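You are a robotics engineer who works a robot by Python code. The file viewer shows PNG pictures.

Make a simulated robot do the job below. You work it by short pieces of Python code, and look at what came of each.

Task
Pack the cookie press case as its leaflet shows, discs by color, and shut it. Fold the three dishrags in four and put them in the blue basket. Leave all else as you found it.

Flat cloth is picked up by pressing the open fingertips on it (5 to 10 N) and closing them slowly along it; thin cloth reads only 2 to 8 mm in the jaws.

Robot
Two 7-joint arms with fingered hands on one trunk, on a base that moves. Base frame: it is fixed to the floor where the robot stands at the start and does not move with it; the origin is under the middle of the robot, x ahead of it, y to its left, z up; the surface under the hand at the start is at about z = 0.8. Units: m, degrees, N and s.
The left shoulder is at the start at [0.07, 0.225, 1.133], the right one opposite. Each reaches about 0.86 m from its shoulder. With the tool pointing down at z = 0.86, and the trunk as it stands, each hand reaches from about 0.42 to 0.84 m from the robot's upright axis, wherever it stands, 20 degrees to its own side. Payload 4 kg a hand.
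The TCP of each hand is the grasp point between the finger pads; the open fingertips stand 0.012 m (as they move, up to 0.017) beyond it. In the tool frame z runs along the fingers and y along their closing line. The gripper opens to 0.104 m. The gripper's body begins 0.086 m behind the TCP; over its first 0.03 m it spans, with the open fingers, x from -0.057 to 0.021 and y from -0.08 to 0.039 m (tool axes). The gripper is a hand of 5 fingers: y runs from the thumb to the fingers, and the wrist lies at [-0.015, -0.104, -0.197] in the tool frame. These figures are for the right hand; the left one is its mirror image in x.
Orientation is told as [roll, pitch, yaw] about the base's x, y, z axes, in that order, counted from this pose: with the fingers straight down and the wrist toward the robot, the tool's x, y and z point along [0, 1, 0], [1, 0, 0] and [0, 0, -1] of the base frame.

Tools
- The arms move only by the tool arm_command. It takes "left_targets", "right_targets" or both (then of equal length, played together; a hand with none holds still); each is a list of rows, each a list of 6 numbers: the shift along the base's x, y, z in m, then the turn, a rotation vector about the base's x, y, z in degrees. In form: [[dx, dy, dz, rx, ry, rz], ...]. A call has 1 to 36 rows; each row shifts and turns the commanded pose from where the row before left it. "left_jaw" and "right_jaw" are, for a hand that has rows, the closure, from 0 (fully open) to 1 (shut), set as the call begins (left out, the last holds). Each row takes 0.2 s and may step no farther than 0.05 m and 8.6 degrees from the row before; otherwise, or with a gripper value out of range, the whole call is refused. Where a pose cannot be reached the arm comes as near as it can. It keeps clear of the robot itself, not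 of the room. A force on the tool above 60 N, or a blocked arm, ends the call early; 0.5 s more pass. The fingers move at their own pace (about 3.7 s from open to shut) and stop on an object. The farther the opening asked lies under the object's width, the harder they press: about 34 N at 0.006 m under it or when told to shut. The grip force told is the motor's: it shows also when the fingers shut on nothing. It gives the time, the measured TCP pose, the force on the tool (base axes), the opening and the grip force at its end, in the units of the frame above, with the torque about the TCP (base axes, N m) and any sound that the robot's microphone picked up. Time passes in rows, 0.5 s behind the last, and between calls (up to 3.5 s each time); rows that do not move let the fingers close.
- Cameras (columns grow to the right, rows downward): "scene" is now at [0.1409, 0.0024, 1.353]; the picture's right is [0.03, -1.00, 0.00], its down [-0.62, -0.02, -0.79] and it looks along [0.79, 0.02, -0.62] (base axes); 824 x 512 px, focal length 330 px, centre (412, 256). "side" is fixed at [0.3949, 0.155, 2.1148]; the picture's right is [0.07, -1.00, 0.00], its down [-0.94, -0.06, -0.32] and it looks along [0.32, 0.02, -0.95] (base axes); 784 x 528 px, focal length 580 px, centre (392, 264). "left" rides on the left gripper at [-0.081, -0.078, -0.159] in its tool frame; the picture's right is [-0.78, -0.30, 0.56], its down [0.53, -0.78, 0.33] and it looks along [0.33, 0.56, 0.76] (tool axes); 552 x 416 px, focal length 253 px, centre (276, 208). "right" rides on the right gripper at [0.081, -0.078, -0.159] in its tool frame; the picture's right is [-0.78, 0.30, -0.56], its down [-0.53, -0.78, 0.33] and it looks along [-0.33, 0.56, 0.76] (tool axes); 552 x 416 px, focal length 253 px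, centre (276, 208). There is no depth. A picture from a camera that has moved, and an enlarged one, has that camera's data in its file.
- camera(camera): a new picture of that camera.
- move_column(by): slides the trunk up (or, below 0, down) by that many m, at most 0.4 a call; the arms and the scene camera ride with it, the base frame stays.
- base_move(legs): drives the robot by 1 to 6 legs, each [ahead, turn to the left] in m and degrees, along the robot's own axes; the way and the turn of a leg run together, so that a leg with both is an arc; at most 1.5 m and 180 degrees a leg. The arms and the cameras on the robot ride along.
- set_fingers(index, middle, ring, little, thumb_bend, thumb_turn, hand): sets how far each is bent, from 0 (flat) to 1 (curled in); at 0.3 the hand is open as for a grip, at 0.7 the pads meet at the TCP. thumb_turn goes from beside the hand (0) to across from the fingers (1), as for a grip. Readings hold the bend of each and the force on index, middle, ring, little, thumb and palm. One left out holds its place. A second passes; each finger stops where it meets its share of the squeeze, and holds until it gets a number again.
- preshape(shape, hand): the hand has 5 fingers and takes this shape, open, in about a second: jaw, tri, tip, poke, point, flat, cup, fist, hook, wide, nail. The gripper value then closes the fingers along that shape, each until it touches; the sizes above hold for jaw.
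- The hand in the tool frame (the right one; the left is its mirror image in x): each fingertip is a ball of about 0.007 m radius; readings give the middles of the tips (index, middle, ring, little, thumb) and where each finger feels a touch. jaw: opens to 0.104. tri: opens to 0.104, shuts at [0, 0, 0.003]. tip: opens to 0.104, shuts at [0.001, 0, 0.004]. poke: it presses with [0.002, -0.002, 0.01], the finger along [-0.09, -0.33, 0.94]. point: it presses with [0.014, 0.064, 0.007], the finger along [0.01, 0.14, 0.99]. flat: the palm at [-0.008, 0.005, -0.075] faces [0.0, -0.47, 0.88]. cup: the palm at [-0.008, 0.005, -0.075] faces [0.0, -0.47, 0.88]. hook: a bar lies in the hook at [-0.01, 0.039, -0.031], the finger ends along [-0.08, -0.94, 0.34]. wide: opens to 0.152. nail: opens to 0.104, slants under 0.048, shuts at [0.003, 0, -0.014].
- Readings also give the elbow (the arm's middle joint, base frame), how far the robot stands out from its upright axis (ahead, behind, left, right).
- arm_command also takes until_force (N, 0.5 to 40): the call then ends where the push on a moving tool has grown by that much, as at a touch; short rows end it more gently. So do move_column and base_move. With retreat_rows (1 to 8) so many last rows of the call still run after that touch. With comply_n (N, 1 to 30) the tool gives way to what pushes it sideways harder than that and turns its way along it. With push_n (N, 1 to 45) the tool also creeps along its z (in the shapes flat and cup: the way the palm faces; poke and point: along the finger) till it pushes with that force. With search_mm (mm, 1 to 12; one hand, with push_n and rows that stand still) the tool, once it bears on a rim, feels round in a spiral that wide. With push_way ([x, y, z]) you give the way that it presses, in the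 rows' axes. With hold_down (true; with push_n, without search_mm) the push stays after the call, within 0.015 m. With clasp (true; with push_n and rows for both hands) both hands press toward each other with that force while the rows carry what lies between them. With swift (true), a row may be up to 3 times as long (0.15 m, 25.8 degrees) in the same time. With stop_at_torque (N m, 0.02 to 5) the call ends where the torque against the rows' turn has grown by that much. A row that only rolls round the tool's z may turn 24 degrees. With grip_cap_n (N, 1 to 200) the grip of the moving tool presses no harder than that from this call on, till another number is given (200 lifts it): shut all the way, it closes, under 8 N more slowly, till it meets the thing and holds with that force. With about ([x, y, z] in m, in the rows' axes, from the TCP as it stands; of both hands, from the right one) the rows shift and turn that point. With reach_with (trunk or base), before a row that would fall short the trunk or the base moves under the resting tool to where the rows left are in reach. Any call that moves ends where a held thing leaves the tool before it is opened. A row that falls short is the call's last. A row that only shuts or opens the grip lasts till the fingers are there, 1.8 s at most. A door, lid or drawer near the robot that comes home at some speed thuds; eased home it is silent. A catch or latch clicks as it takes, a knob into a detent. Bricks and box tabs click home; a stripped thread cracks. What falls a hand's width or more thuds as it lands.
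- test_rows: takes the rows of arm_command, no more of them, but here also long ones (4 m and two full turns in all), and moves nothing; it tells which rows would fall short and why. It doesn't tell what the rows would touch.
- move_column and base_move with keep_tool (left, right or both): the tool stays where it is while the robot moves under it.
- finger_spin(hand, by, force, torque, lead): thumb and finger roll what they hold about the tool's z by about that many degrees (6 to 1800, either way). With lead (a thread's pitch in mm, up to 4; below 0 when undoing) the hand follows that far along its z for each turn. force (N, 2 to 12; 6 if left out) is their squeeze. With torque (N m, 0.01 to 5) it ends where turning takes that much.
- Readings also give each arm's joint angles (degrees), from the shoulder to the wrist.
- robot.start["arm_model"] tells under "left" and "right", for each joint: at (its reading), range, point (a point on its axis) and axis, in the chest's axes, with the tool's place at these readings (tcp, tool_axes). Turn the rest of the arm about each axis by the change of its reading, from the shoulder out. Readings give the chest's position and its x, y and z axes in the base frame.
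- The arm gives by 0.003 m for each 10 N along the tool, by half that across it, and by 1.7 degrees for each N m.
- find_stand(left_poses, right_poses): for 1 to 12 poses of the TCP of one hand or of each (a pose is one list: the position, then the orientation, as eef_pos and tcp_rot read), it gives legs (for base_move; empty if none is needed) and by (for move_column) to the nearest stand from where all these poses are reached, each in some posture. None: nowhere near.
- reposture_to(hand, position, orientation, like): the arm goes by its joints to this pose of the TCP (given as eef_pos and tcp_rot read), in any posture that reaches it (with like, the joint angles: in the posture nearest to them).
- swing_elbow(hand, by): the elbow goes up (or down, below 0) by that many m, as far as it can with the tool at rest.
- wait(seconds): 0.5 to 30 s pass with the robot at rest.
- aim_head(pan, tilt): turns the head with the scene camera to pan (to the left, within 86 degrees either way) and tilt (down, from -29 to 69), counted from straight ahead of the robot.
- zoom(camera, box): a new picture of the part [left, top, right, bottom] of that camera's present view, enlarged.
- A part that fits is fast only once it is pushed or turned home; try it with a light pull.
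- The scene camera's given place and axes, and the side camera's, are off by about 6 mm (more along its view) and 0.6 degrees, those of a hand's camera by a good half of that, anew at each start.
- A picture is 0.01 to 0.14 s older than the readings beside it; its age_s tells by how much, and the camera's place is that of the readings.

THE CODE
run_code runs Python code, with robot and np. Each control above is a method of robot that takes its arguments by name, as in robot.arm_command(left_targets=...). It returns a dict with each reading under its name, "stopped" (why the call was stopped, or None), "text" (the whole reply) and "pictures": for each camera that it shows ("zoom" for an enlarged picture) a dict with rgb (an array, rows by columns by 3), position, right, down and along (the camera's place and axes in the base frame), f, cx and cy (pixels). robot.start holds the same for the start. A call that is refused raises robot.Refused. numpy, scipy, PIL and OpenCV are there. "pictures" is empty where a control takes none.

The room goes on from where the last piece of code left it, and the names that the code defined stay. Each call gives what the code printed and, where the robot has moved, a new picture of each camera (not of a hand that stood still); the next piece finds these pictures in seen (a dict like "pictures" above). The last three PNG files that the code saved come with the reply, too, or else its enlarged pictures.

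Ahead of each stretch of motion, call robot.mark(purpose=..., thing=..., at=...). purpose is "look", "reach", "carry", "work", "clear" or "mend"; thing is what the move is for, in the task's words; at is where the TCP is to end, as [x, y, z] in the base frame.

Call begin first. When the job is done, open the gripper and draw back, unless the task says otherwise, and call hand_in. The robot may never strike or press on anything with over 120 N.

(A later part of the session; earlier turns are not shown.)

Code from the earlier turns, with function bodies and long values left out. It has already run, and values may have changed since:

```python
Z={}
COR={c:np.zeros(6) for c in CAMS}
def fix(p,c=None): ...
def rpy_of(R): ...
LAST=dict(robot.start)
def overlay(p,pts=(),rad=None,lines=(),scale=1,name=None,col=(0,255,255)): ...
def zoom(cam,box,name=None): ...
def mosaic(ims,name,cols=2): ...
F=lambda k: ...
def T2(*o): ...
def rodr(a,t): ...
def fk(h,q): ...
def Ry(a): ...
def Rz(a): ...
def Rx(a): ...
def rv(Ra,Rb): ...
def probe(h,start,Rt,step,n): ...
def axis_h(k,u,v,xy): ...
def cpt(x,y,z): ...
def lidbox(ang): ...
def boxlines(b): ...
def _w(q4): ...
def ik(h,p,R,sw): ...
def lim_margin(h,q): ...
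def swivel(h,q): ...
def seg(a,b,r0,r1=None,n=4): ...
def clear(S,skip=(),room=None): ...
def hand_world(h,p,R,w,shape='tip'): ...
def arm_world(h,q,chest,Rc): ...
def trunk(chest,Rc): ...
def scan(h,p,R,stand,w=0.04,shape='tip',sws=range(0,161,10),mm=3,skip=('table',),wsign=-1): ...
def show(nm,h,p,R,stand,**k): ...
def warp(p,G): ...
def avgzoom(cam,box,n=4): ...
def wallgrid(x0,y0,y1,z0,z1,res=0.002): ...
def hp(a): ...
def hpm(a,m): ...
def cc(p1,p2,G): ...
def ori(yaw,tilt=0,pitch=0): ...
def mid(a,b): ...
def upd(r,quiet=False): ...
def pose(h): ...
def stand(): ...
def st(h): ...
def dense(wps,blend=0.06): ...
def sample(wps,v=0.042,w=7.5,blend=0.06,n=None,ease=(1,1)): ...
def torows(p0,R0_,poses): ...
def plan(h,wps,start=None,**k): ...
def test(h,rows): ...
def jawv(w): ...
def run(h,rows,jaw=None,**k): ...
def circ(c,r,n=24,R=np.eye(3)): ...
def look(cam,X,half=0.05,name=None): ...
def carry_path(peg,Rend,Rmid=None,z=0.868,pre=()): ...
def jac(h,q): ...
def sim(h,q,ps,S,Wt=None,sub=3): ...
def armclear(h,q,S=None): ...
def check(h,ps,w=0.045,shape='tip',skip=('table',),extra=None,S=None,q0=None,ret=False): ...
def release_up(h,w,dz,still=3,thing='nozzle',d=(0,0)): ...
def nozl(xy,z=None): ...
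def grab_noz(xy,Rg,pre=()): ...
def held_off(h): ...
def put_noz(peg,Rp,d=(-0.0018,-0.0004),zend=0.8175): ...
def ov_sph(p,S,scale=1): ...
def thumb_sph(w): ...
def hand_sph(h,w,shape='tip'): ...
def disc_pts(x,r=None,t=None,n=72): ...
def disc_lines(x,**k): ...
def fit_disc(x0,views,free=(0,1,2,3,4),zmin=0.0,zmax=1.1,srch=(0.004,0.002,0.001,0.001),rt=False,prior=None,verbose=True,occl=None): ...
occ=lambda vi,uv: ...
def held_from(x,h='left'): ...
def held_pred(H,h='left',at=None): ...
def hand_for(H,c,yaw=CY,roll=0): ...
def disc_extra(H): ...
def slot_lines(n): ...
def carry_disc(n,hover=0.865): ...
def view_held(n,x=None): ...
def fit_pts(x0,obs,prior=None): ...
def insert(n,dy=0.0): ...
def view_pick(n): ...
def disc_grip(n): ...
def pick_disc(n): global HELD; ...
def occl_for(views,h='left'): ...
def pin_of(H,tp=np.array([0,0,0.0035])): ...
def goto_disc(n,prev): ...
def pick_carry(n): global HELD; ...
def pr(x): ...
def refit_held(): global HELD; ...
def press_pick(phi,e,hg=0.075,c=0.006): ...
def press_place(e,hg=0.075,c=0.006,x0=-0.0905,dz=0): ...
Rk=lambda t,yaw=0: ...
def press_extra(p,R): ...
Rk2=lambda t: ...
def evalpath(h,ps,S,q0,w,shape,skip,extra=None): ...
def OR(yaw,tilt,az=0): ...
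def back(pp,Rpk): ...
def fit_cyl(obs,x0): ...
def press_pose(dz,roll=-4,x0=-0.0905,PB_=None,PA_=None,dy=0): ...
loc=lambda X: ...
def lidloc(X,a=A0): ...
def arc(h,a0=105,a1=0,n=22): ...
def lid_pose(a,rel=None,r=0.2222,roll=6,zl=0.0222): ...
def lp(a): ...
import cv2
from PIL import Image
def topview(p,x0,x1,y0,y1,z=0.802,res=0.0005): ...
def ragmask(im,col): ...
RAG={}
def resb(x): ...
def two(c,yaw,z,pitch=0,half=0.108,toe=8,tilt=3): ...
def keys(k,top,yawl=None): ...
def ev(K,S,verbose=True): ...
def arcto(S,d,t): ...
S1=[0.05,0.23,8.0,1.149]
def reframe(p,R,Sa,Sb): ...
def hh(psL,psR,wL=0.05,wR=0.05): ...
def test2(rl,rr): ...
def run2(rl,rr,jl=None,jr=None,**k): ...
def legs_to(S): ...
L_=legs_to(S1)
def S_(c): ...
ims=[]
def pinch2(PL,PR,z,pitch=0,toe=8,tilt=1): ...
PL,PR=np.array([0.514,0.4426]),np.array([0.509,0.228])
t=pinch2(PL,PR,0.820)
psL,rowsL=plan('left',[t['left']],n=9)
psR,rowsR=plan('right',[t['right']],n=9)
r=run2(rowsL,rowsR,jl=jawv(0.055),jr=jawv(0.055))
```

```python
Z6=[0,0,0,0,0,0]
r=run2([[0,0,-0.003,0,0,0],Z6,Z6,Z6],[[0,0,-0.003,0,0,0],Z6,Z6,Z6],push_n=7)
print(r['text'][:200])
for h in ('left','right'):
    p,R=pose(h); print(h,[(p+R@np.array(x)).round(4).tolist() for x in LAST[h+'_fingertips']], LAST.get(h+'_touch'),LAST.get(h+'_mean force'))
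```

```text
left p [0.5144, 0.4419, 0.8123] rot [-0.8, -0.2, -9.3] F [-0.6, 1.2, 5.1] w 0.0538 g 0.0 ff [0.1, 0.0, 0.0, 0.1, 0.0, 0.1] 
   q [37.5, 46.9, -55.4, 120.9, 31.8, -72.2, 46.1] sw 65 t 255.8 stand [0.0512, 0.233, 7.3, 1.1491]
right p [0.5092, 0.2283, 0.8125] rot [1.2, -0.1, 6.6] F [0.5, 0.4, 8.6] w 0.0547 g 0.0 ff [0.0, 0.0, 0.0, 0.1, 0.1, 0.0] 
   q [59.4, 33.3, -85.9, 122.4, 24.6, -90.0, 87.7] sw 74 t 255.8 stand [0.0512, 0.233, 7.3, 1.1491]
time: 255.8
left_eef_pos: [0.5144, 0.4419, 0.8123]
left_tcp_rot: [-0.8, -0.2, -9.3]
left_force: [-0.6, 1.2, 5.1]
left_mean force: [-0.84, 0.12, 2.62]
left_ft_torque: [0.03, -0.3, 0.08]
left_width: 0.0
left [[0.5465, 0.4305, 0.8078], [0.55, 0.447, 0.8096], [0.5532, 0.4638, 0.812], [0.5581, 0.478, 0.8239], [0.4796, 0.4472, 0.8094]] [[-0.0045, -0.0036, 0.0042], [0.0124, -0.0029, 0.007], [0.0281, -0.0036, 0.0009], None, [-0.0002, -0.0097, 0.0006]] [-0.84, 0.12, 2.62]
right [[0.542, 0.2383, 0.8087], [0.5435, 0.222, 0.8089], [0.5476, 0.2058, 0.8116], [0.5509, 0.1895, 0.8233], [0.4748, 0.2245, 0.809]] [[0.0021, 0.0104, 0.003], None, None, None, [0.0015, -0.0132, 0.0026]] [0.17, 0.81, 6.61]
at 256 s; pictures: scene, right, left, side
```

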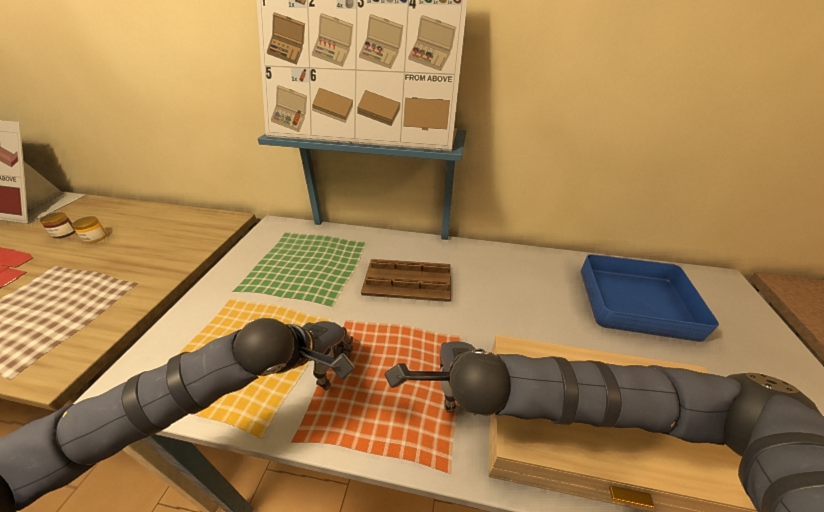

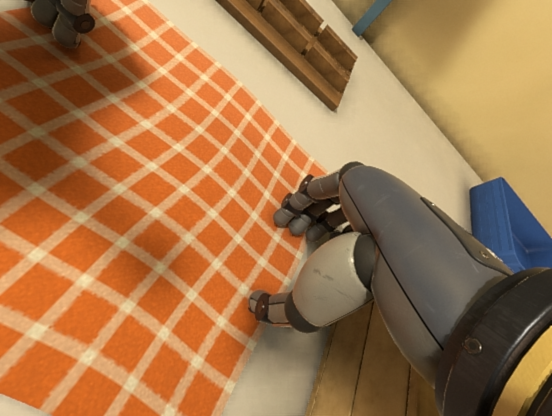

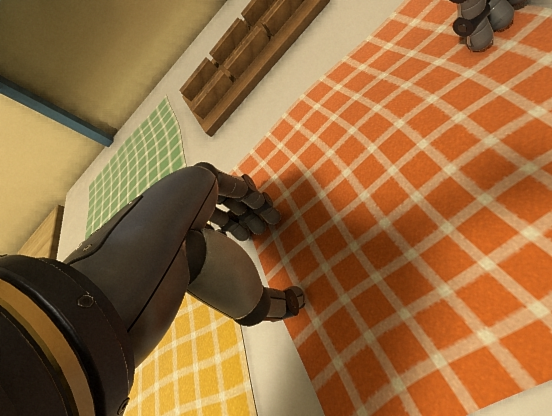

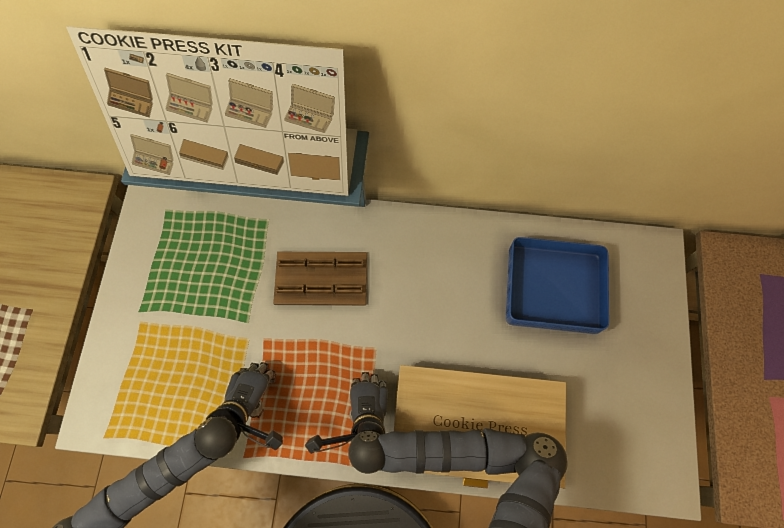

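```python
robot.mark(purpose="work",thing="orange dishrag",at=[0.5115,0.335,0.812])
r=run2([Z6]*2,[Z6]*2,push_n=7.5)
r=run2([Z6]*4,[Z6]*4,jl=1.0,jr=1.0,push_n=7.5,grip_cap_n=20)
print(r['text'][:100])
for h in ('left','right'):
    p,R=pose(h); print(h,[(p+R@np.array(x)).round(4).tolist() for x in LAST[h+'_fingertips']], r.get(h+'_touch'),r.get(h+'_mean force'))
zoom('left',[190,170,370,340],'zl'); zoom('right',[182,170,362,340],'zr')
```

```text
left p [0.5146, 0.4411, 0.8127] rot [-0.8, -0.2, -9.3] F [0.1, 2.8, 7.5] w 0.0554 g 0.2 ff [0.0, 0.1, 0.0, 0.1, 0.0, 0.0] 
   q [37.6, 46.7, -55.4, 120.9, 31.8, -72.4, 46.1] sw 65 t 256.7 stand [0.051, 0.2329, 7.3, 1.1491]
right p [0.5094, 0.2283, 0.8126] rot [1.2, -0.2, 6.6] F [0.0, 0.2, 6.7] w 0.055 g 0.0 ff [0.1, 0.0, 0.0, 0.1, 0.1, 0.1] 
   q [59.4, 33.3, -85.9, 122.4, 24.5, -90.0, 87.7] sw 74 t 256.7 stand [0.051, 0.2329, 7.3, 1.1491]
left p [0.5146, 0.4403, 0.8136] rot [-1.1, -0.2, -9.3] F [-0.7, 0.1, 6.9] w 0.0 g 20.1 ff [0.0, 0.0, 0.1, 0.0, 0.0, 0.0] 
   q [37.7, 46.6, -55.3, 120.9, 32.1, -72.5, 46.0] sw 65 t 260.9 stand [0.0509, 0.2332, 7.3, 1.149]
right p [0.5086, 0.2292, 0.8138] rot [1.4, -0.1, 6.7] F [0.3, 3.1, 7.1] w 0.0 g 20.1 ff [0.0, 0.0, 0.0, 0.0, 0.0, 0.0] 
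   q [59.4, 33.4, -85.7, 122.6, 24.7, -89.9, 87.7] sw 74 t 260.9 stand [0.0509, 0.2332, 7.3, 1.149]
time: 260.9
left_eef_pos: [0.5146, 0.4403, 0.8136]
left_tcp_rot: [-1.1, -0.2, -9.3]
left_force: [-0.
left [[0.5173, 0.4325, 0.8098], [0.5164, 0.4509, 0.8104], [0.519, 0.4673, 0.8125], [0.5225, 0.4827, 0.8247], [0.5056, 0.4395, 0.8116]] None [-0.91, -0.53, 7.78]
right [[0.5089, 0.2365, 0.8104], [0.5148, 0.2205, 0.809], [0.5123, 0.2019, 0.8119], [0.5155, 0.1865, 0.825], [0.4982, 0.2266, 0.8104]] None [0.3, 2.54, 7.52]
at 261 s; pictures: scene, right, left, side, 517_zoom.png, 518_zoom.png
```

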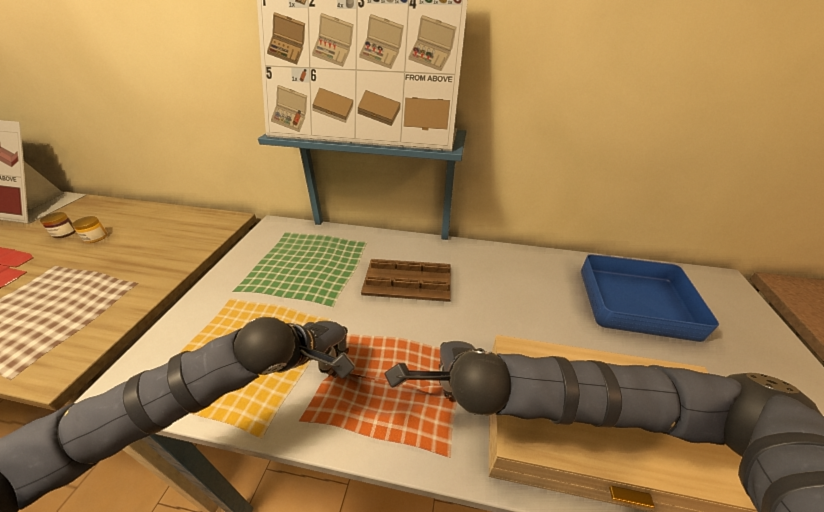

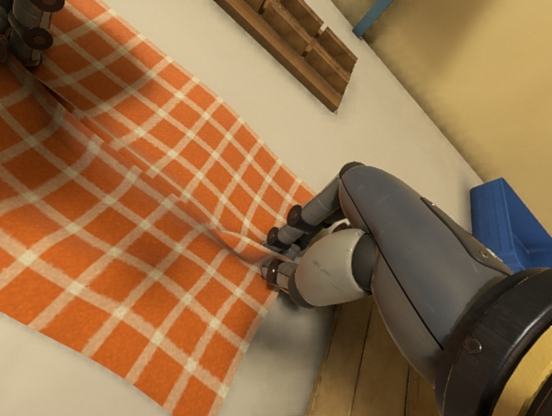

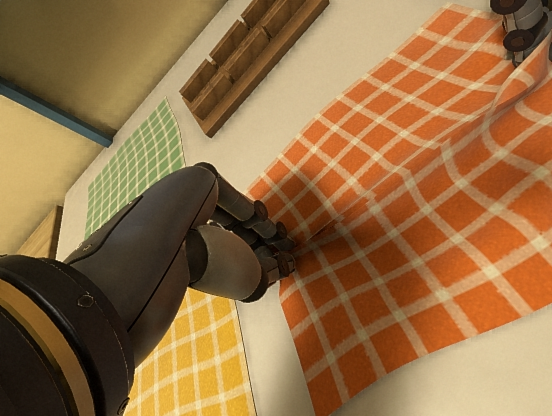

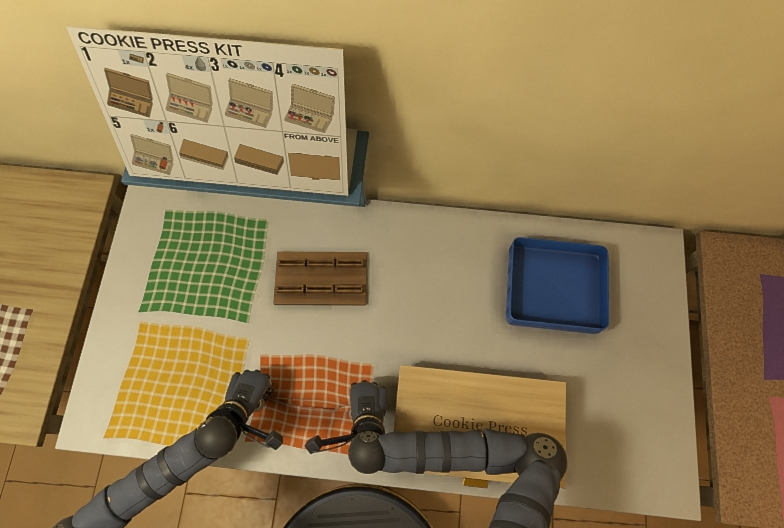

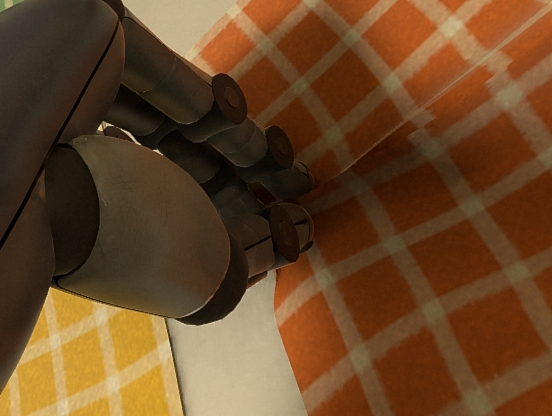

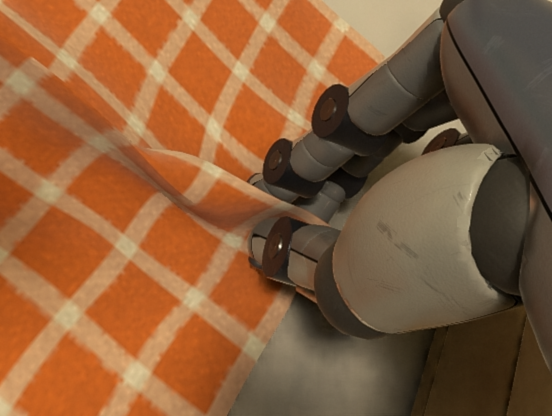

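```python
zoom('right',[0,0,150,130],'a'); zoom('scene',[295,330,470,440],'b'); zoom('left',[255,215,345,290],'c')
```

```text
at 261 s; pictures: 520_zoom.png, 521_zoom.png, 522_zoom.png
```

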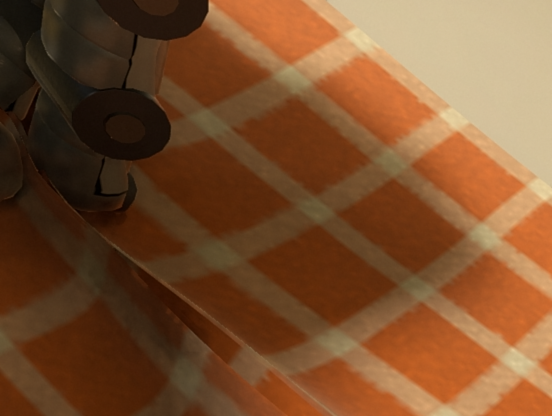

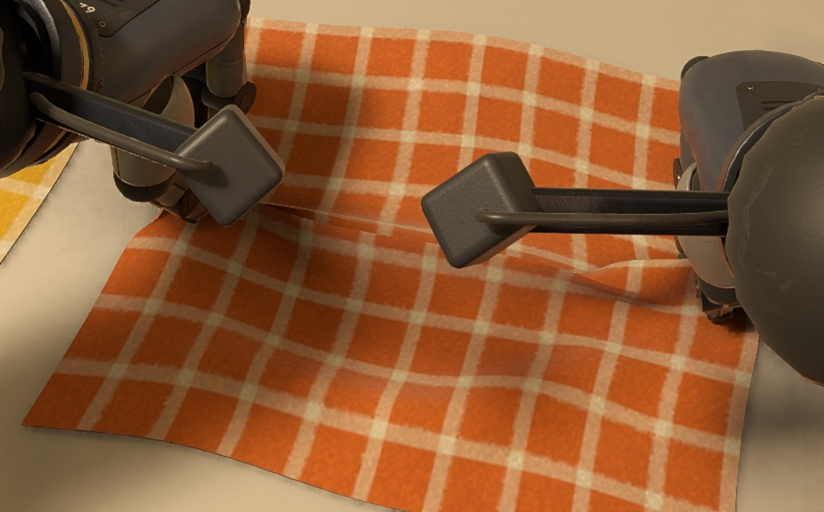

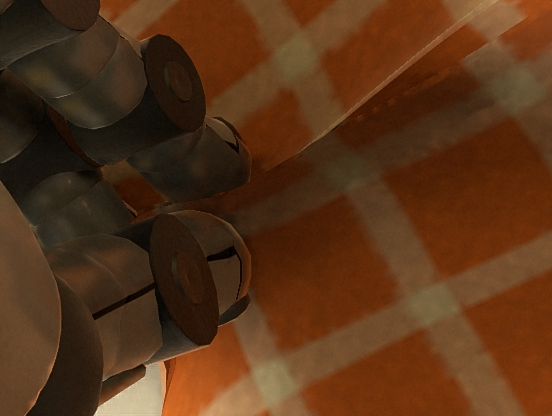

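```python
def both(wps,n=None,**k):
    """wps: list of dicts hand->(p,R)"""
    if n is None: n=max(len(plan(h,[w[h] for w in wps],**k)[0]) for h in ('left','right'))
    a=plan('left',[w['left'] for w in wps],n=n,**k); b=plan('right',[w['right'] for w in wps],n=n,**k)
    return a[0],a[1],b[0],b[1]
def shift(d,pitch=0,yaw=0,base=None,ax=-1.3):
    base=base or {h:pose(h) for h in ('left','right')}
    c=(base['left'][0]+base['right'][0])/2
    Rp=Rz(ax)@Ry(-pitch)@Rz(-ax)
    return {h:(c+Rz(yaw)@(base[h][0]-c)+np.array(d),Rz(yaw)@Rp@base[h][1]) for h in base}
psL,rowsL,psR,rowsR=both([shift([0,0,0.10]),shift([0.085,-0.002,0.145])],v=0.022,blend=0.05,ease=(1,1))
print(len(psL),np.round(rowsL,3)[:,:3]); check('left',psL,w=0.0,shape='jaw'); check('right',psR,w=0.0,shape='jaw'); test2(rowsL,rowsR)
robot.mark(purpose="work",thing="orange dishrag",at=[0.597,0.333,0.958])
r=run2(rowsL,rowsR)
```

```text
11 [[ 0.     0.     0.007]
 [ 0.     0.     0.014]
 [ 0.     0.     0.021]
 [ 0.001 -0.     0.02 ]
 [ 0.005 -0.     0.02 ]
 [ 0.01  -0.     0.018]
 [ 0.015 -0.     0.014]
 [ 0.017 -0.     0.011]
 [ 0.018 -0.     0.01 ]
 [ 0.013 -0.     0.007]
 [ 0.006 -0.     0.003]]
left 11 rows; hand (0.1656, 'rack', 7, 10) arm (0.1513, 'table', 12, 0) self (0.2045, 0) lim (19, 'j4', 3) err 0.0000 end sw 59 [60.0, 37.0, -49.0, 108.0, 49.0, -87.0, 37.0]
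right 11 rows; hand (0.0251, 'cL', 21, 0) arm (0.078, 'lid', 7, 0) self (0.1679, 0) lim (17, 'j6', 5) err 0.0000 end sw 74 [75.0, 32.0, -72.0, 113.0, 46.0, -94.0, 73.0]
test2: every row is in reach
left fingertips at the last pose, as now bent (base frame): [[0.602, 0.432, 0.951], [0.601, 0.451, 0.951], [0.604, 0.468, 0.953], [0.607, 0.482, 0.966], [0.59, 0.44, 0.953]]
right fingertips at the last pose, as now bent (base frame): [[0.594, 0.234, 0.951], [0.6, 0.217, 0.949], [0.597, 0.199, 0.953], [0.601, 0.183, 0.966], [0.583, 0.224, 0.952]]
left p [0.6001, 0.4404, 0.9544] rot [-0.9, 0.2, -9.3] F [-1.8, 1.4, -0.5] w 0.0 g 19.9 ff [0.0, 0.1, 0.1, 0.0, 0.1, 0.0] 
   q [58.9, 36.9, -48.7, 108.4, 48.5, -86.9, 36.9] sw 58 t 263.5 stand [0.0526, 0.2333, 7.3, 1.1493]
right p [0.594, 0.2262, 0.9544] rot [1.1, -0.1, 6.7] F [-0.6, 0.4, 0.1] w 0.0 g 20.3 ff [0.0, 0.0, 0.1, 0.0, 0.0, 0.1] 
   q [74.5, 32.1, -71.6, 113.5, 45.5, -93.9, 73.4] sw 74 t 263.5 stand [0.0526, 0.2333, 7.3, 1.1493]
at 264 s; pictures: scene, right, left, side
```

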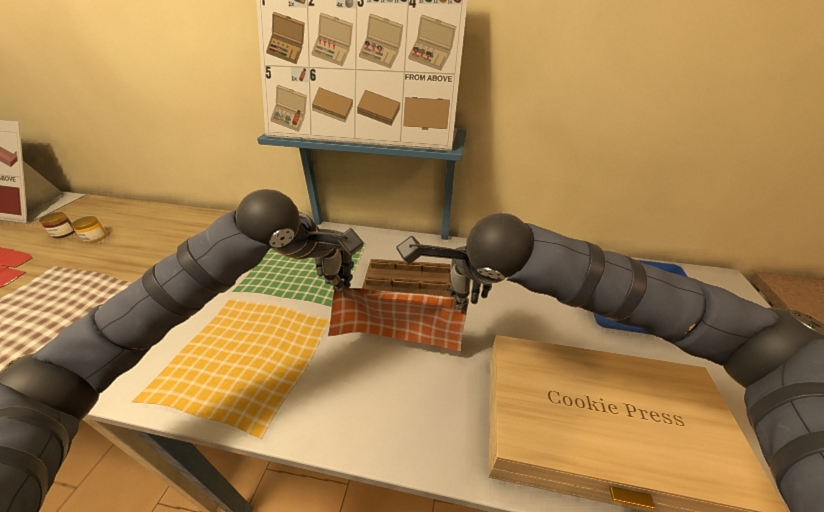

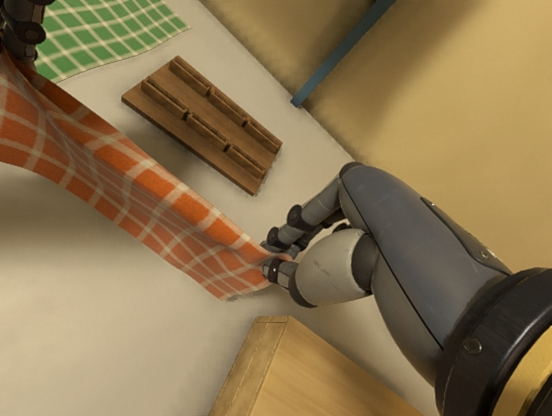

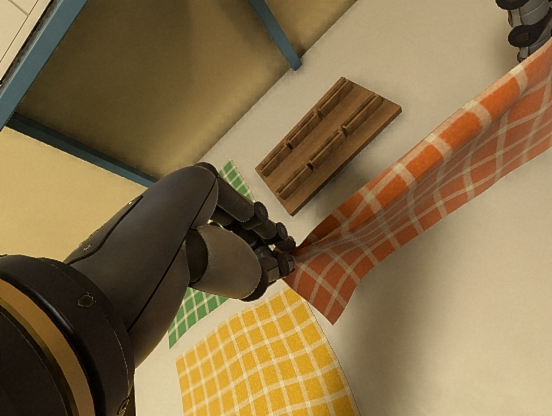

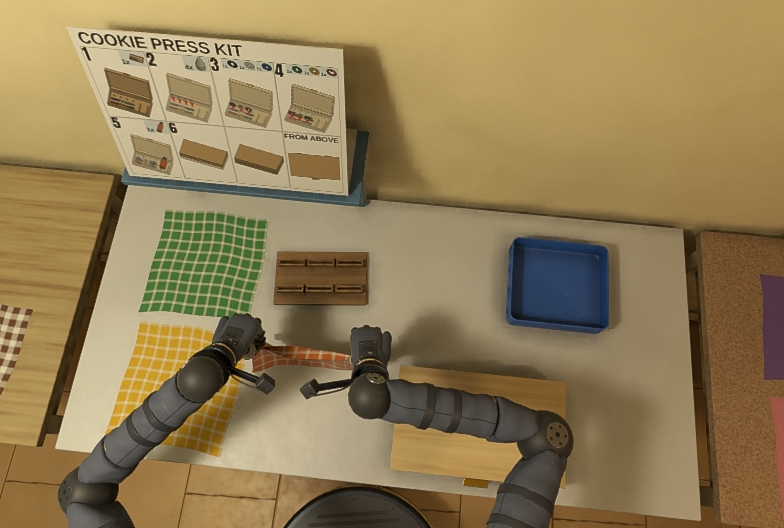

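```python
zoom('scene',[315,265,485,365],'hs'); zoom('side',[235,325,375,395],'hd')
for c in ('left','right'):
    Z['h'+c]=dict(seen[c]); Z['h'+c]['cam']=c
print(T2(('hleft',334,325),('hs',(329-315)*824/170,(336-265)*824/170+ (512-100*824/170)/2)))
zoom('left',[270,200,420,340],'hl')
```

```text
(array([0.5551, 0.4641, 0.854 ]), array([0.0002, 0.0002]))
at 265 s; pictures: 526_zoom.png, 527_zoom.png, 528_zoom.png
```

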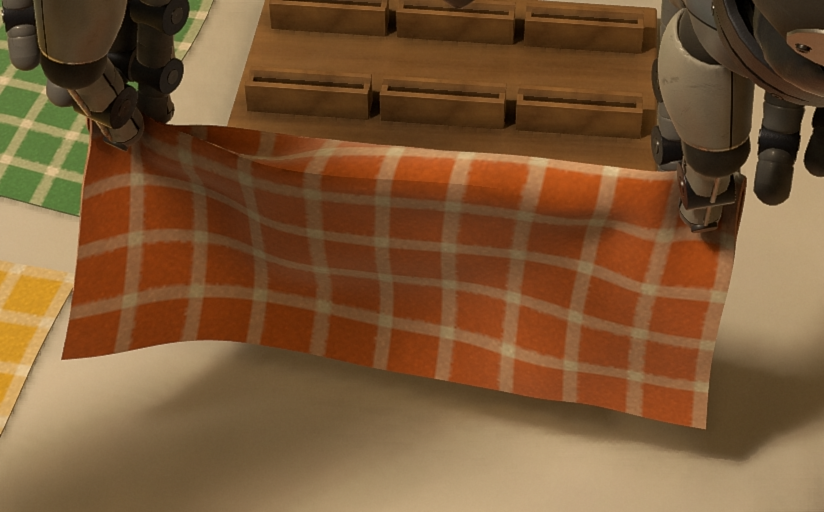

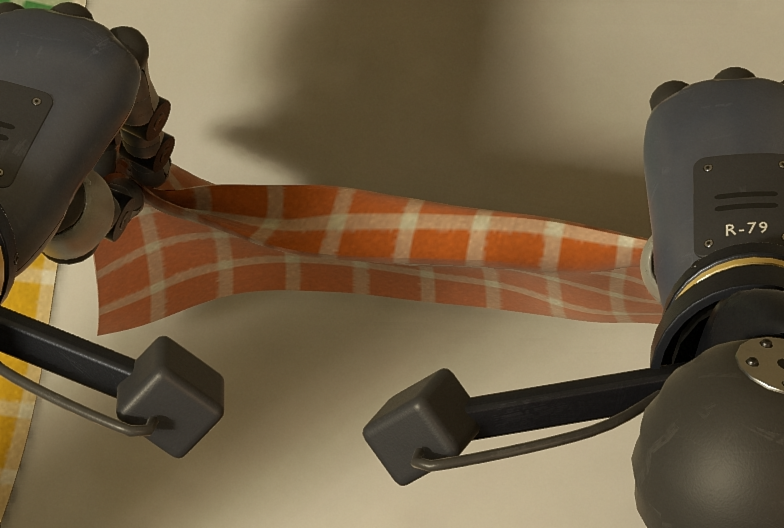

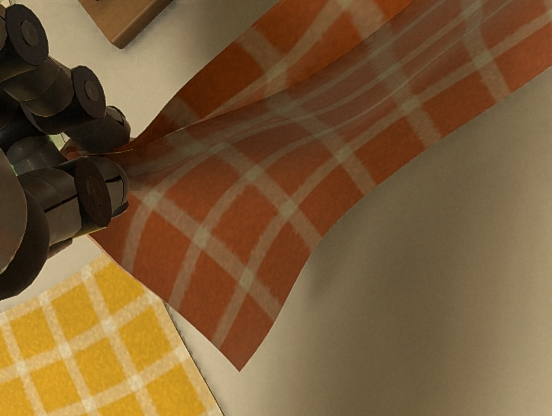

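```python
print(T2(('hright',225,300),('hs',706,429)))
B0={h:pose(h) for h in ('left','right')}; z0=B0['left'][0][2]
dv=Rz(-1.3)@np.array([-1.,0,0])
def W(back,z,pitch): return shift(dv*back+[0,0,z-z0],pitch,base=B0)
wps=[W(0.018,0.910,14),W(0.06,0.885,22),W(0.11,0.848,25),W(0.14,0.824,25)]
psL,rowsL,psR,rowsR=both(wps,v=0.018,blend=0.03,ease=(1,1))
print(len(psL),np.round([p for p,R in psL],3)); check('left',psL,w=0.0,shape='jaw',skip=()); check('right',psR,w=0.0,shape='jaw',skip=()); print(hh(psL,psR)); test2(rowsL,rowsR)
```

```text
(array([0.5768, 0.2096, 0.8354]), array([0.0012, 0.0012]))
13 [[0.598 0.44  0.949]
 [0.593 0.441 0.937]
 [0.585 0.441 0.922]
 [0.574 0.441 0.908]
 [0.56  0.441 0.897]
 [0.545 0.442 0.888]
 [0.531 0.442 0.878]
 [0.517 0.442 0.868]
 [0.502 0.443 0.857]
 [0.488 0.443 0.846]
 [0.475 0.443 0.836]
 [0.465 0.443 0.828]
 [0.46  0.444 0.824]]
left 13 rows; hand (0.0099, 'table', 28, 12) arm (0.1331, 'table', 17, 12) self (0.1111, 12) lim (7, 'j4', 12) err 0.0000 end sw 68 [12.0, 57.0, -53.0, 137.0, -12.0, -58.0, 64.0]
right 13 rows; hand (0.0098, 'table', 28, 12) arm (0.0358, 'lid', 7, 12) self (0.0479, 12) lim (5, 'j6', 12) err 0.0000 end sw 70 [53.0, 27.0, -104.0, 133.0, -15.0, -110.0, 97.0]
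(0.0295, 0, 49, 49)
test2: every row is in reach
left fingertips at the last pose, as now bent (base frame): [[0.464, 0.434, 0.821], [0.462, 0.454, 0.822], [0.464, 0.471, 0.824], [0.462, 0.485, 0.837], [0.452, 0.443, 0.817]]
right fingertips at the last pose, as now bent (base frame): [[0.455, 0.237, 0.821], [0.46, 0.22, 0.823], [0.457, 0.202, 0.824], [0.455, 0.187, 0.838], [0.447, 0.227, 0.818]]
at 265 s; pictures: scene, side
```

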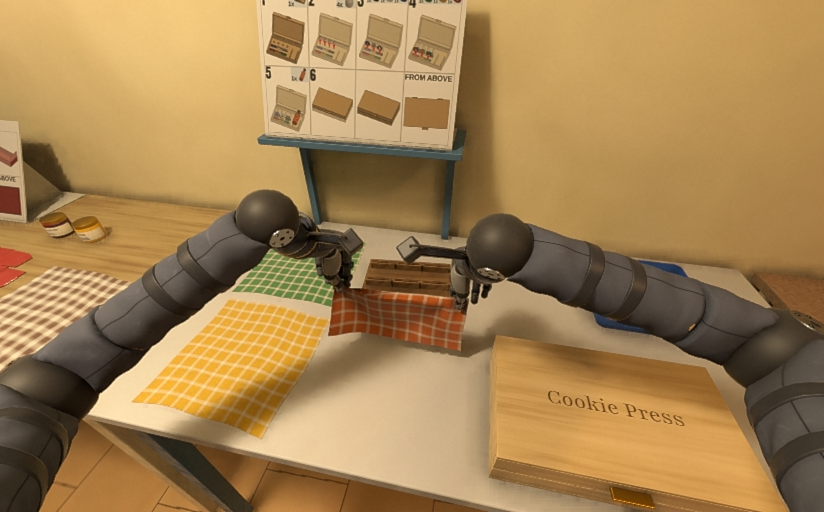

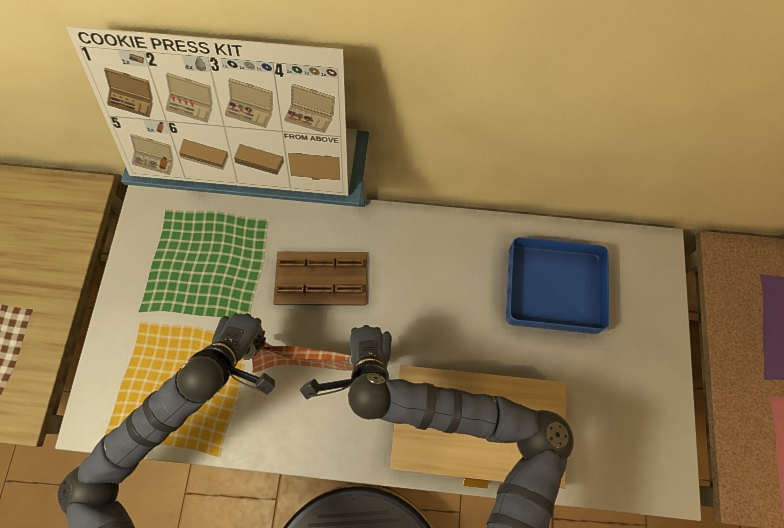

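```python
wps=[W(0.012,0.926,14),W(0.06,0.894,22),W(0.11,0.852,24),W(0.14,0.824,24)]
psL,rowsL,psR,rowsR=both(wps,v=0.018,blend=0.03,ease=(1,1))
robot.mark(purpose="work",thing="orange dishrag",at=[0.457,0.336,0.824])
r=run2(rowsL,rowsR)
zoom('side',[225,335,395,475],'l1')
```

```text
left p [0.4592, 0.4422, 0.8246] rot [2.6, -23.6, -10.0] F [1.2, 1.1, 2.0] w 0.0 g 19.9 ff [0.0, 0.0, 0.0, 0.1, 0.1, 0.0] 
   q [14.0, 56.8, -53.7, 137.6, -10.3, -58.8, 63.4] sw 69 t 268.4 stand [0.0523, 0.2331, 7.3, 1.1493]
right p [0.4536, 0.2294, 0.8239] rot [-2.5, -23.5, 7.5] F [-1.0, 1.1, -0.4] w 0.0 g 20.0 ff [0.0, 0.1, 0.0, 0.1, 0.0, 0.0] 
   q [54.0, 27.4, -103.5, 133.3, -12.9, -109.3, 96.7] sw 70 t 268.4 stand [0.0523, 0.2331, 7.3, 1.1493]
at 268 s; pictures: scene, right, left, side, 532_zoom.png
```

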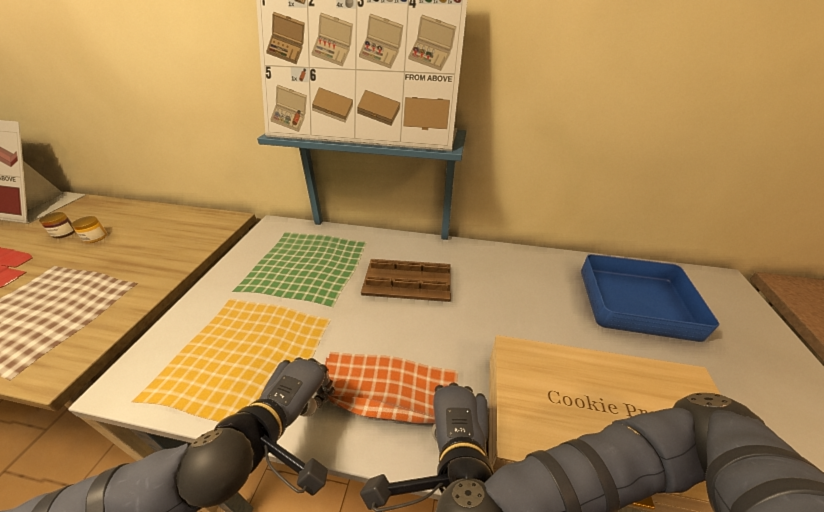

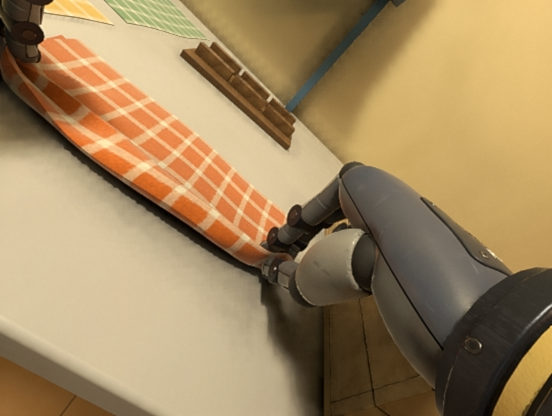

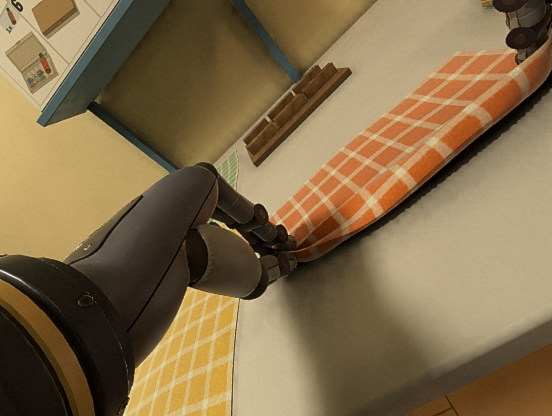

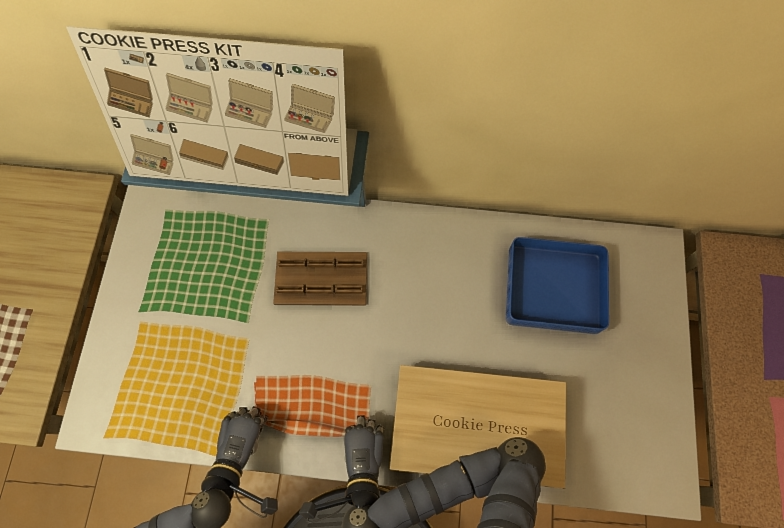

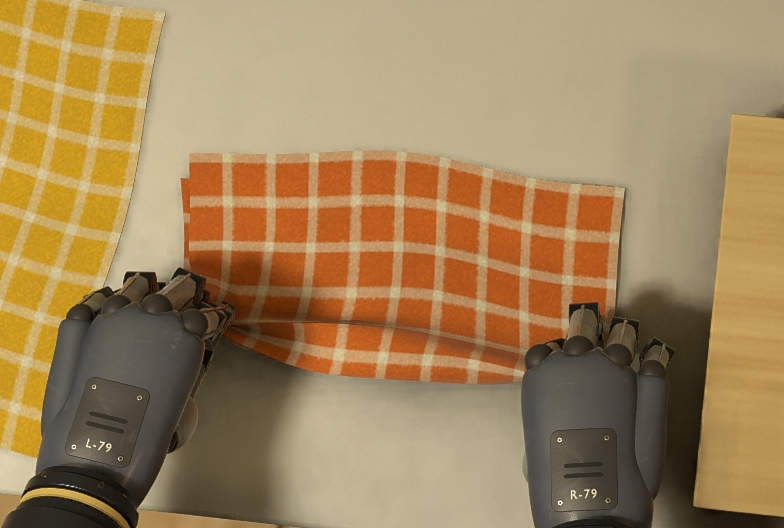

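```python
B0={h:pose(h) for h in ('left','right')}; z0=B0['left'][0][2]
rel=[W(0.002,z0+0.0008,0),W(0.005,z0+0.002,0),W(0.009,z0+0.0045,-1),W(0.015,z0+0.009,-3),W(0.021,z0+0.017,-6)]
upw=W(0.024,0.875,-16)
parkL=(np.array([0.45,0.56,0.97]),ori(-5,0,0))
hovR=(np.array([0.50,0.336,0.90]),ori(88,1))
pr_R,_=plan('right',[upw['right'],(np.array([0.475,0.28,0.915]),ori(45)),hovR],start=rel[-1]['right'],ease=(0,1),blend=0.04,w=7.8)
n=len(pr_R)
pr_L,_=plan('left',[upw['left'],parkL],start=rel[-1]['left'],ease=(0,1),blend=0.04,n=9)
pr_L=pr_L+[pr_L[-1]]*(n-9)
psL=[w['left'] for w in rel]+pr_L; psR=[w['right'] for w in rel]+pr_R
rowsL=torows(*B0['left'],psL); rowsR=torows(*B0['right'],psR)
print(len(psL),np.round([p for p,R in psR],3)); check('left',psL,w=0.03,shape='jaw',skip=()); check('right',psR,w=0.03,shape='jaw',skip=()); print(hh(psL,psR)); test2(rowsL,rowsR)
```

```text
18 [[0.452 0.229 0.825]
 [0.449 0.23  0.826]
 [0.445 0.23  0.828]
 [0.439 0.23  0.833]
 [0.433 0.23  0.841]
 [0.433 0.233 0.867]
 [0.44  0.241 0.88 ]
 [0.446 0.248 0.888]
 [0.454 0.256 0.896]
 [0.462 0.266 0.902]
 [0.469 0.277 0.906]
 [0.476 0.286 0.908]
 [0.481 0.296 0.908]
 [0.486 0.306 0.908]
 [0.491 0.316 0.905]
 [0.495 0.326 0.903]
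 [0.498 0.333 0.901]
 [0.5   0.336 0.9  ]]
left 18 rows; hand (0.0053, 'table', 28, 0) arm (0.1373, 'table', 17, 0) self (0.104, 3) lim (0, 'j4', 6) err 0.0000 end sw 77 [43.0, 76.0, -34.0, 135.0, 65.0, -76.0, 42.0]
right 18 rows; hand (0.0047, 'table', 28, 0) arm (0.0364, 'lid', 7, 3) self (0.0436, 3) lim (1, 'j6', 5) err 0.0000 end sw 74 [71.0, 26.0, -77.0, 106.0, 77.0, -62.0, -5.0]
(0.028, 4, 49, 49)
test2: every row is in reach
left fingertips at the last pose, as now bent (base frame): [[0.453, 0.552, 0.964], [0.45, 0.57, 0.965], [0.453, 0.589, 0.968], [0.455, 0.603, 0.981], [0.441, 0.559, 0.966]]
right fingertips at the last pose, as now bent (base frame): [[0.492, 0.337, 0.896], [0.51, 0.339, 0.896], [0.527, 0.335, 0.9], [0.543, 0.336, 0.913], [0.501, 0.327, 0.897]]
at 268 s; pictures: scene, side
```

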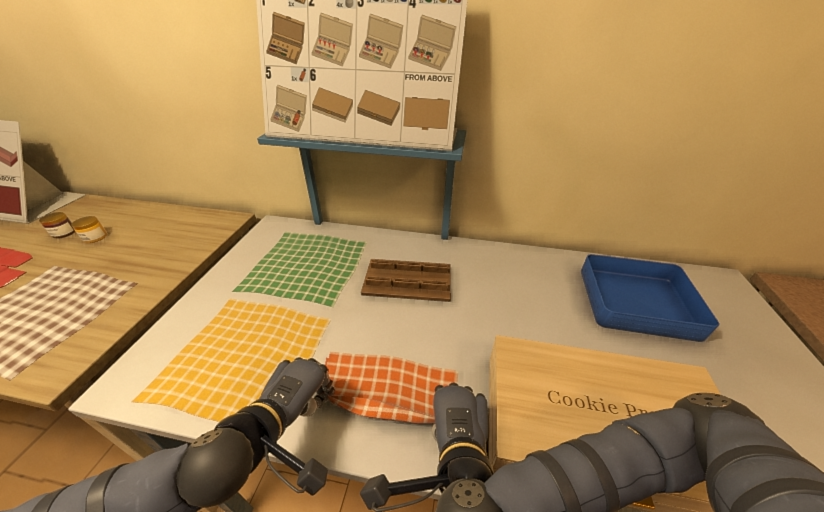

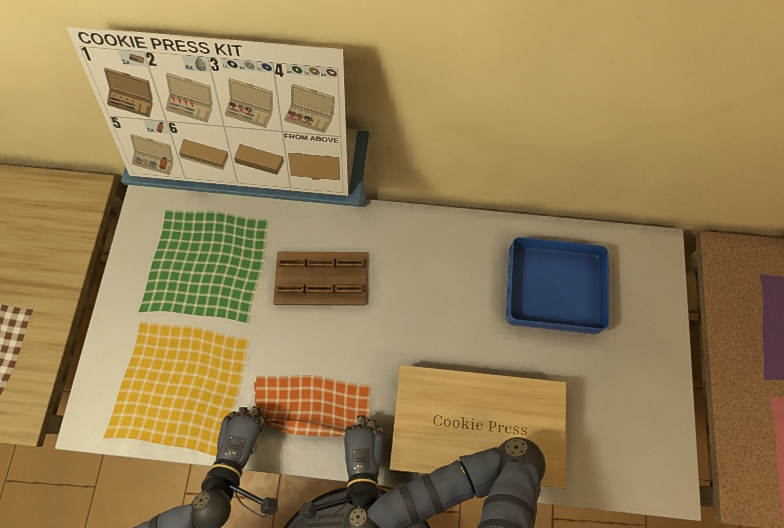

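```python
robot.mark(purpose="clear",thing="orange dishrag",at=[0.435,0.337,0.868])
r=run2(rowsL[:6],rowsR[:6],jl=jawv(0.055),jr=jawv(0.06))
zoom('side',[225,335,395,475],'l2')
```

```text
left p [0.4373, 0.4432, 0.8554] rot [1.0, -13.3, -9.8] F [0.4, 0.4, -1.4] w 0.0547 g 0.0 ff [0.0, 0.0, 0.0, 0.1, 0.0, 0.1] 
   q [22.9, 58.6, -51.5, 143.9, 12.0, -70.6, 57.1] sw 69 t 270.0 stand [0.0526, 0.2333, 7.3, 1.1489]
right p [0.4337, 0.2334, 0.8668] rot [-0.3, -10.2, 6.9] F [0.1, 0.2, 0.1] w 0.0598 g 0.0 ff [0.1, 0.0, 0.1, 0.0, 0.0, 0.1] 
   q [55.8, 26.4, -88.1, 139.6, 10.3, -113.7, 92.5] sw 66 t 270.0 stand [0.0526, 0.2333, 7.3, 1.1489]
at 270 s; pictures: scene, right, left, side, 537_zoom.png
```

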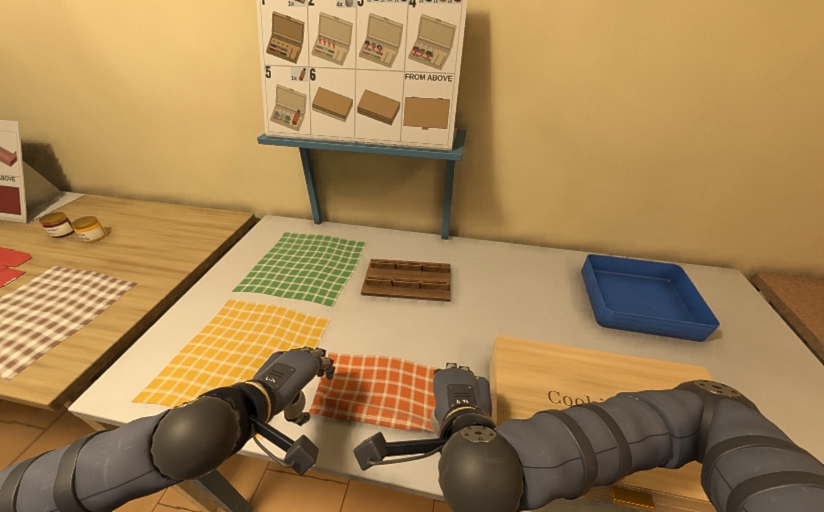

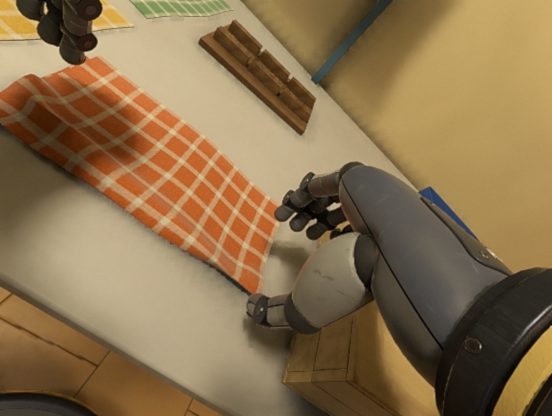

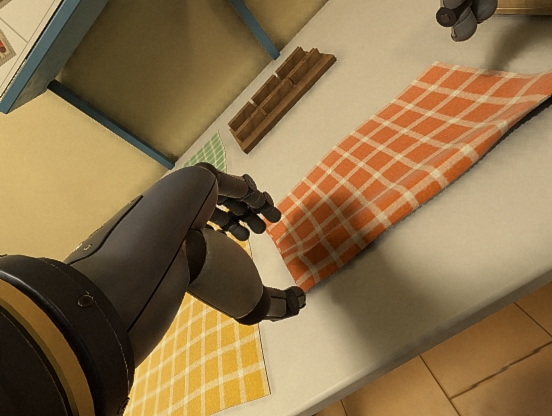

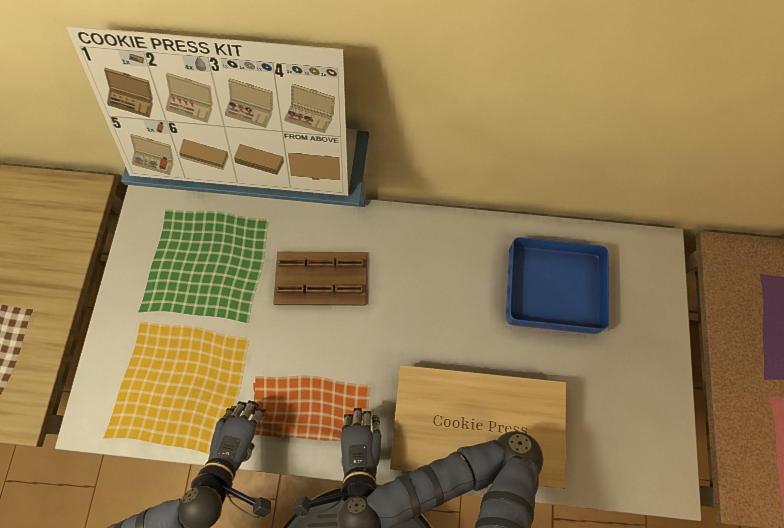

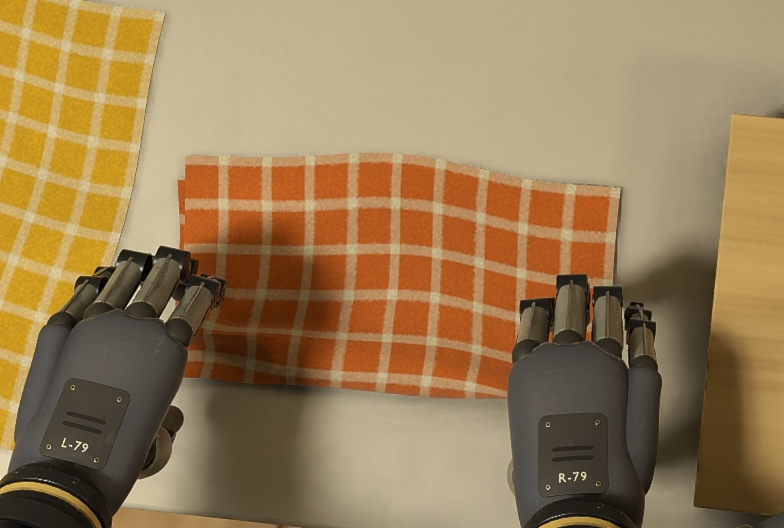

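```python
print(r['text'][:300])
def tv(p,c,hx=0.16,hy=0.16,z=0.803,res=0.0005,grid=0.02,name=None):
    x1=round((c[0]+hx)/0.01)*0.01; y1=round((c[1]+hy)/0.01)*0.01
    im,G=topview(p,x1-2*hx,x1,y1-2*hy,y1,z,res); im=np.ascontiguousarray(np.asarray(im).astype(np.uint8))
    for x in np.arange(np.ceil((x1-2*hx)/grid)*grid,x1,grid):
        v=int(round((x1-x)/res)); cv2.line(im,(0,v),(10,v),(0,0,255),1); cv2.putText(im,'%.2f'%x,(12,v+4),0,0.35,(0,0,255),1)
        for y in np.arange(np.ceil((y1-2*hy)/grid)*grid,y1,grid):
            cv2.circle(im,(int(round((y1-y)/res)),v),1,(0,255,255),-1)
    for y in np.arange(np.ceil((y1-2*hy)/grid)*grid,y1,grid):
        u=int(round((y1-y)/res)); cv2.line(im,(u,0),(u,10),(0,0,255),1); cv2.putText(im,'%.2f'%y,(u-13,22),0,0.33,(0,0,255),1)
    print('top-left',x1,y1,'res',res)
    if name: Image.fromarray(im).save(name)
    return im
zoom('scene',[295,335,475,450],'l2s')
a=tv(F('l2'),(0.5,0.336),0.1,0.17); b=tv(F('l2s'),(0.5,0.336),0.1,0.17)
Image.fromarray(np.vstack([a,b])).save('m.png')
```

```text
time: 270.0
left_eef_pos: [0.4373, 0.4432, 0.8554]
left_tcp_rot: [1.0, -13.3, -9.8]
left_force: [0.4, 0.4, -1.4]
left_ft_torque: [-0.02, -0.03, -0.06]
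left_width: 0.0547
left_gripper_force: 0.0
left_shape: jaw
left_bend: [0.48, 0.49, 0.49, 0.49, 0.49, 1.0]
left_finger forces: [0.0, 0.0, 0.0, 0.1, 0.
top-left 0.6 0.51 res 0.0005
top-left 0.6 0.51 res 0.0005
at 270 s; pictures: m.png
```

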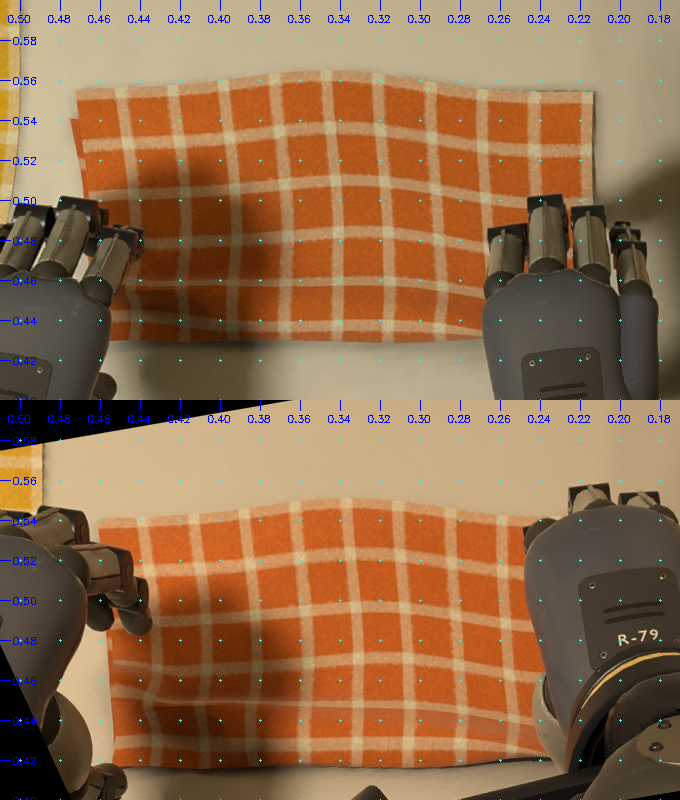

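```python
print({k:np.round(v,4) for k,v in COR.items()})
pl=robot.camera(camera='left')['pictures']['left']; pl['cam']='left'
pr_=robot.camera(camera='right')['pictures']['right']; pr_['cam']='right'
a=tv(fix(pl),(0.5,0.336),0.1,0.17); b=tv(fix(pr_),(0.5,0.336),0.1,0.17)
Image.fromarray(np.vstack([a,b])).save('m.png')
print(Z['l2s']['position'],Z['l2s']['along'],F('l2s')['position'],F('l2s')['along'],Z['l2s'].get('cam'))
```

```text
{'scene': array([ 0.0026,  0.0032, -0.0084, -0.4183,  0.2731, -0.5024]), 'side': array([-0.0005,  0.0021,  0.0014,  0.0592,  0.0164, -0.0454]), 'left': array([ 0.0022, -0.0001, -0.0049,  0.3246, -0.0384,  0.1158]), 'right': array([-0.0024, -0.0022, -0.0003, -0.092 , -0.1869,  0.1128])}
top-left 0.6 0.51 res 0.0005
top-left 0.6 0.51 res 0.0005
[0.1919 0.2534 1.3693] [ 0.7764  0.1197 -0.6188] [0.1838 0.2495 1.372 ] [ 0.7727  0.1143 -0.6245] scene
at 270 s; pictures: m.png
```

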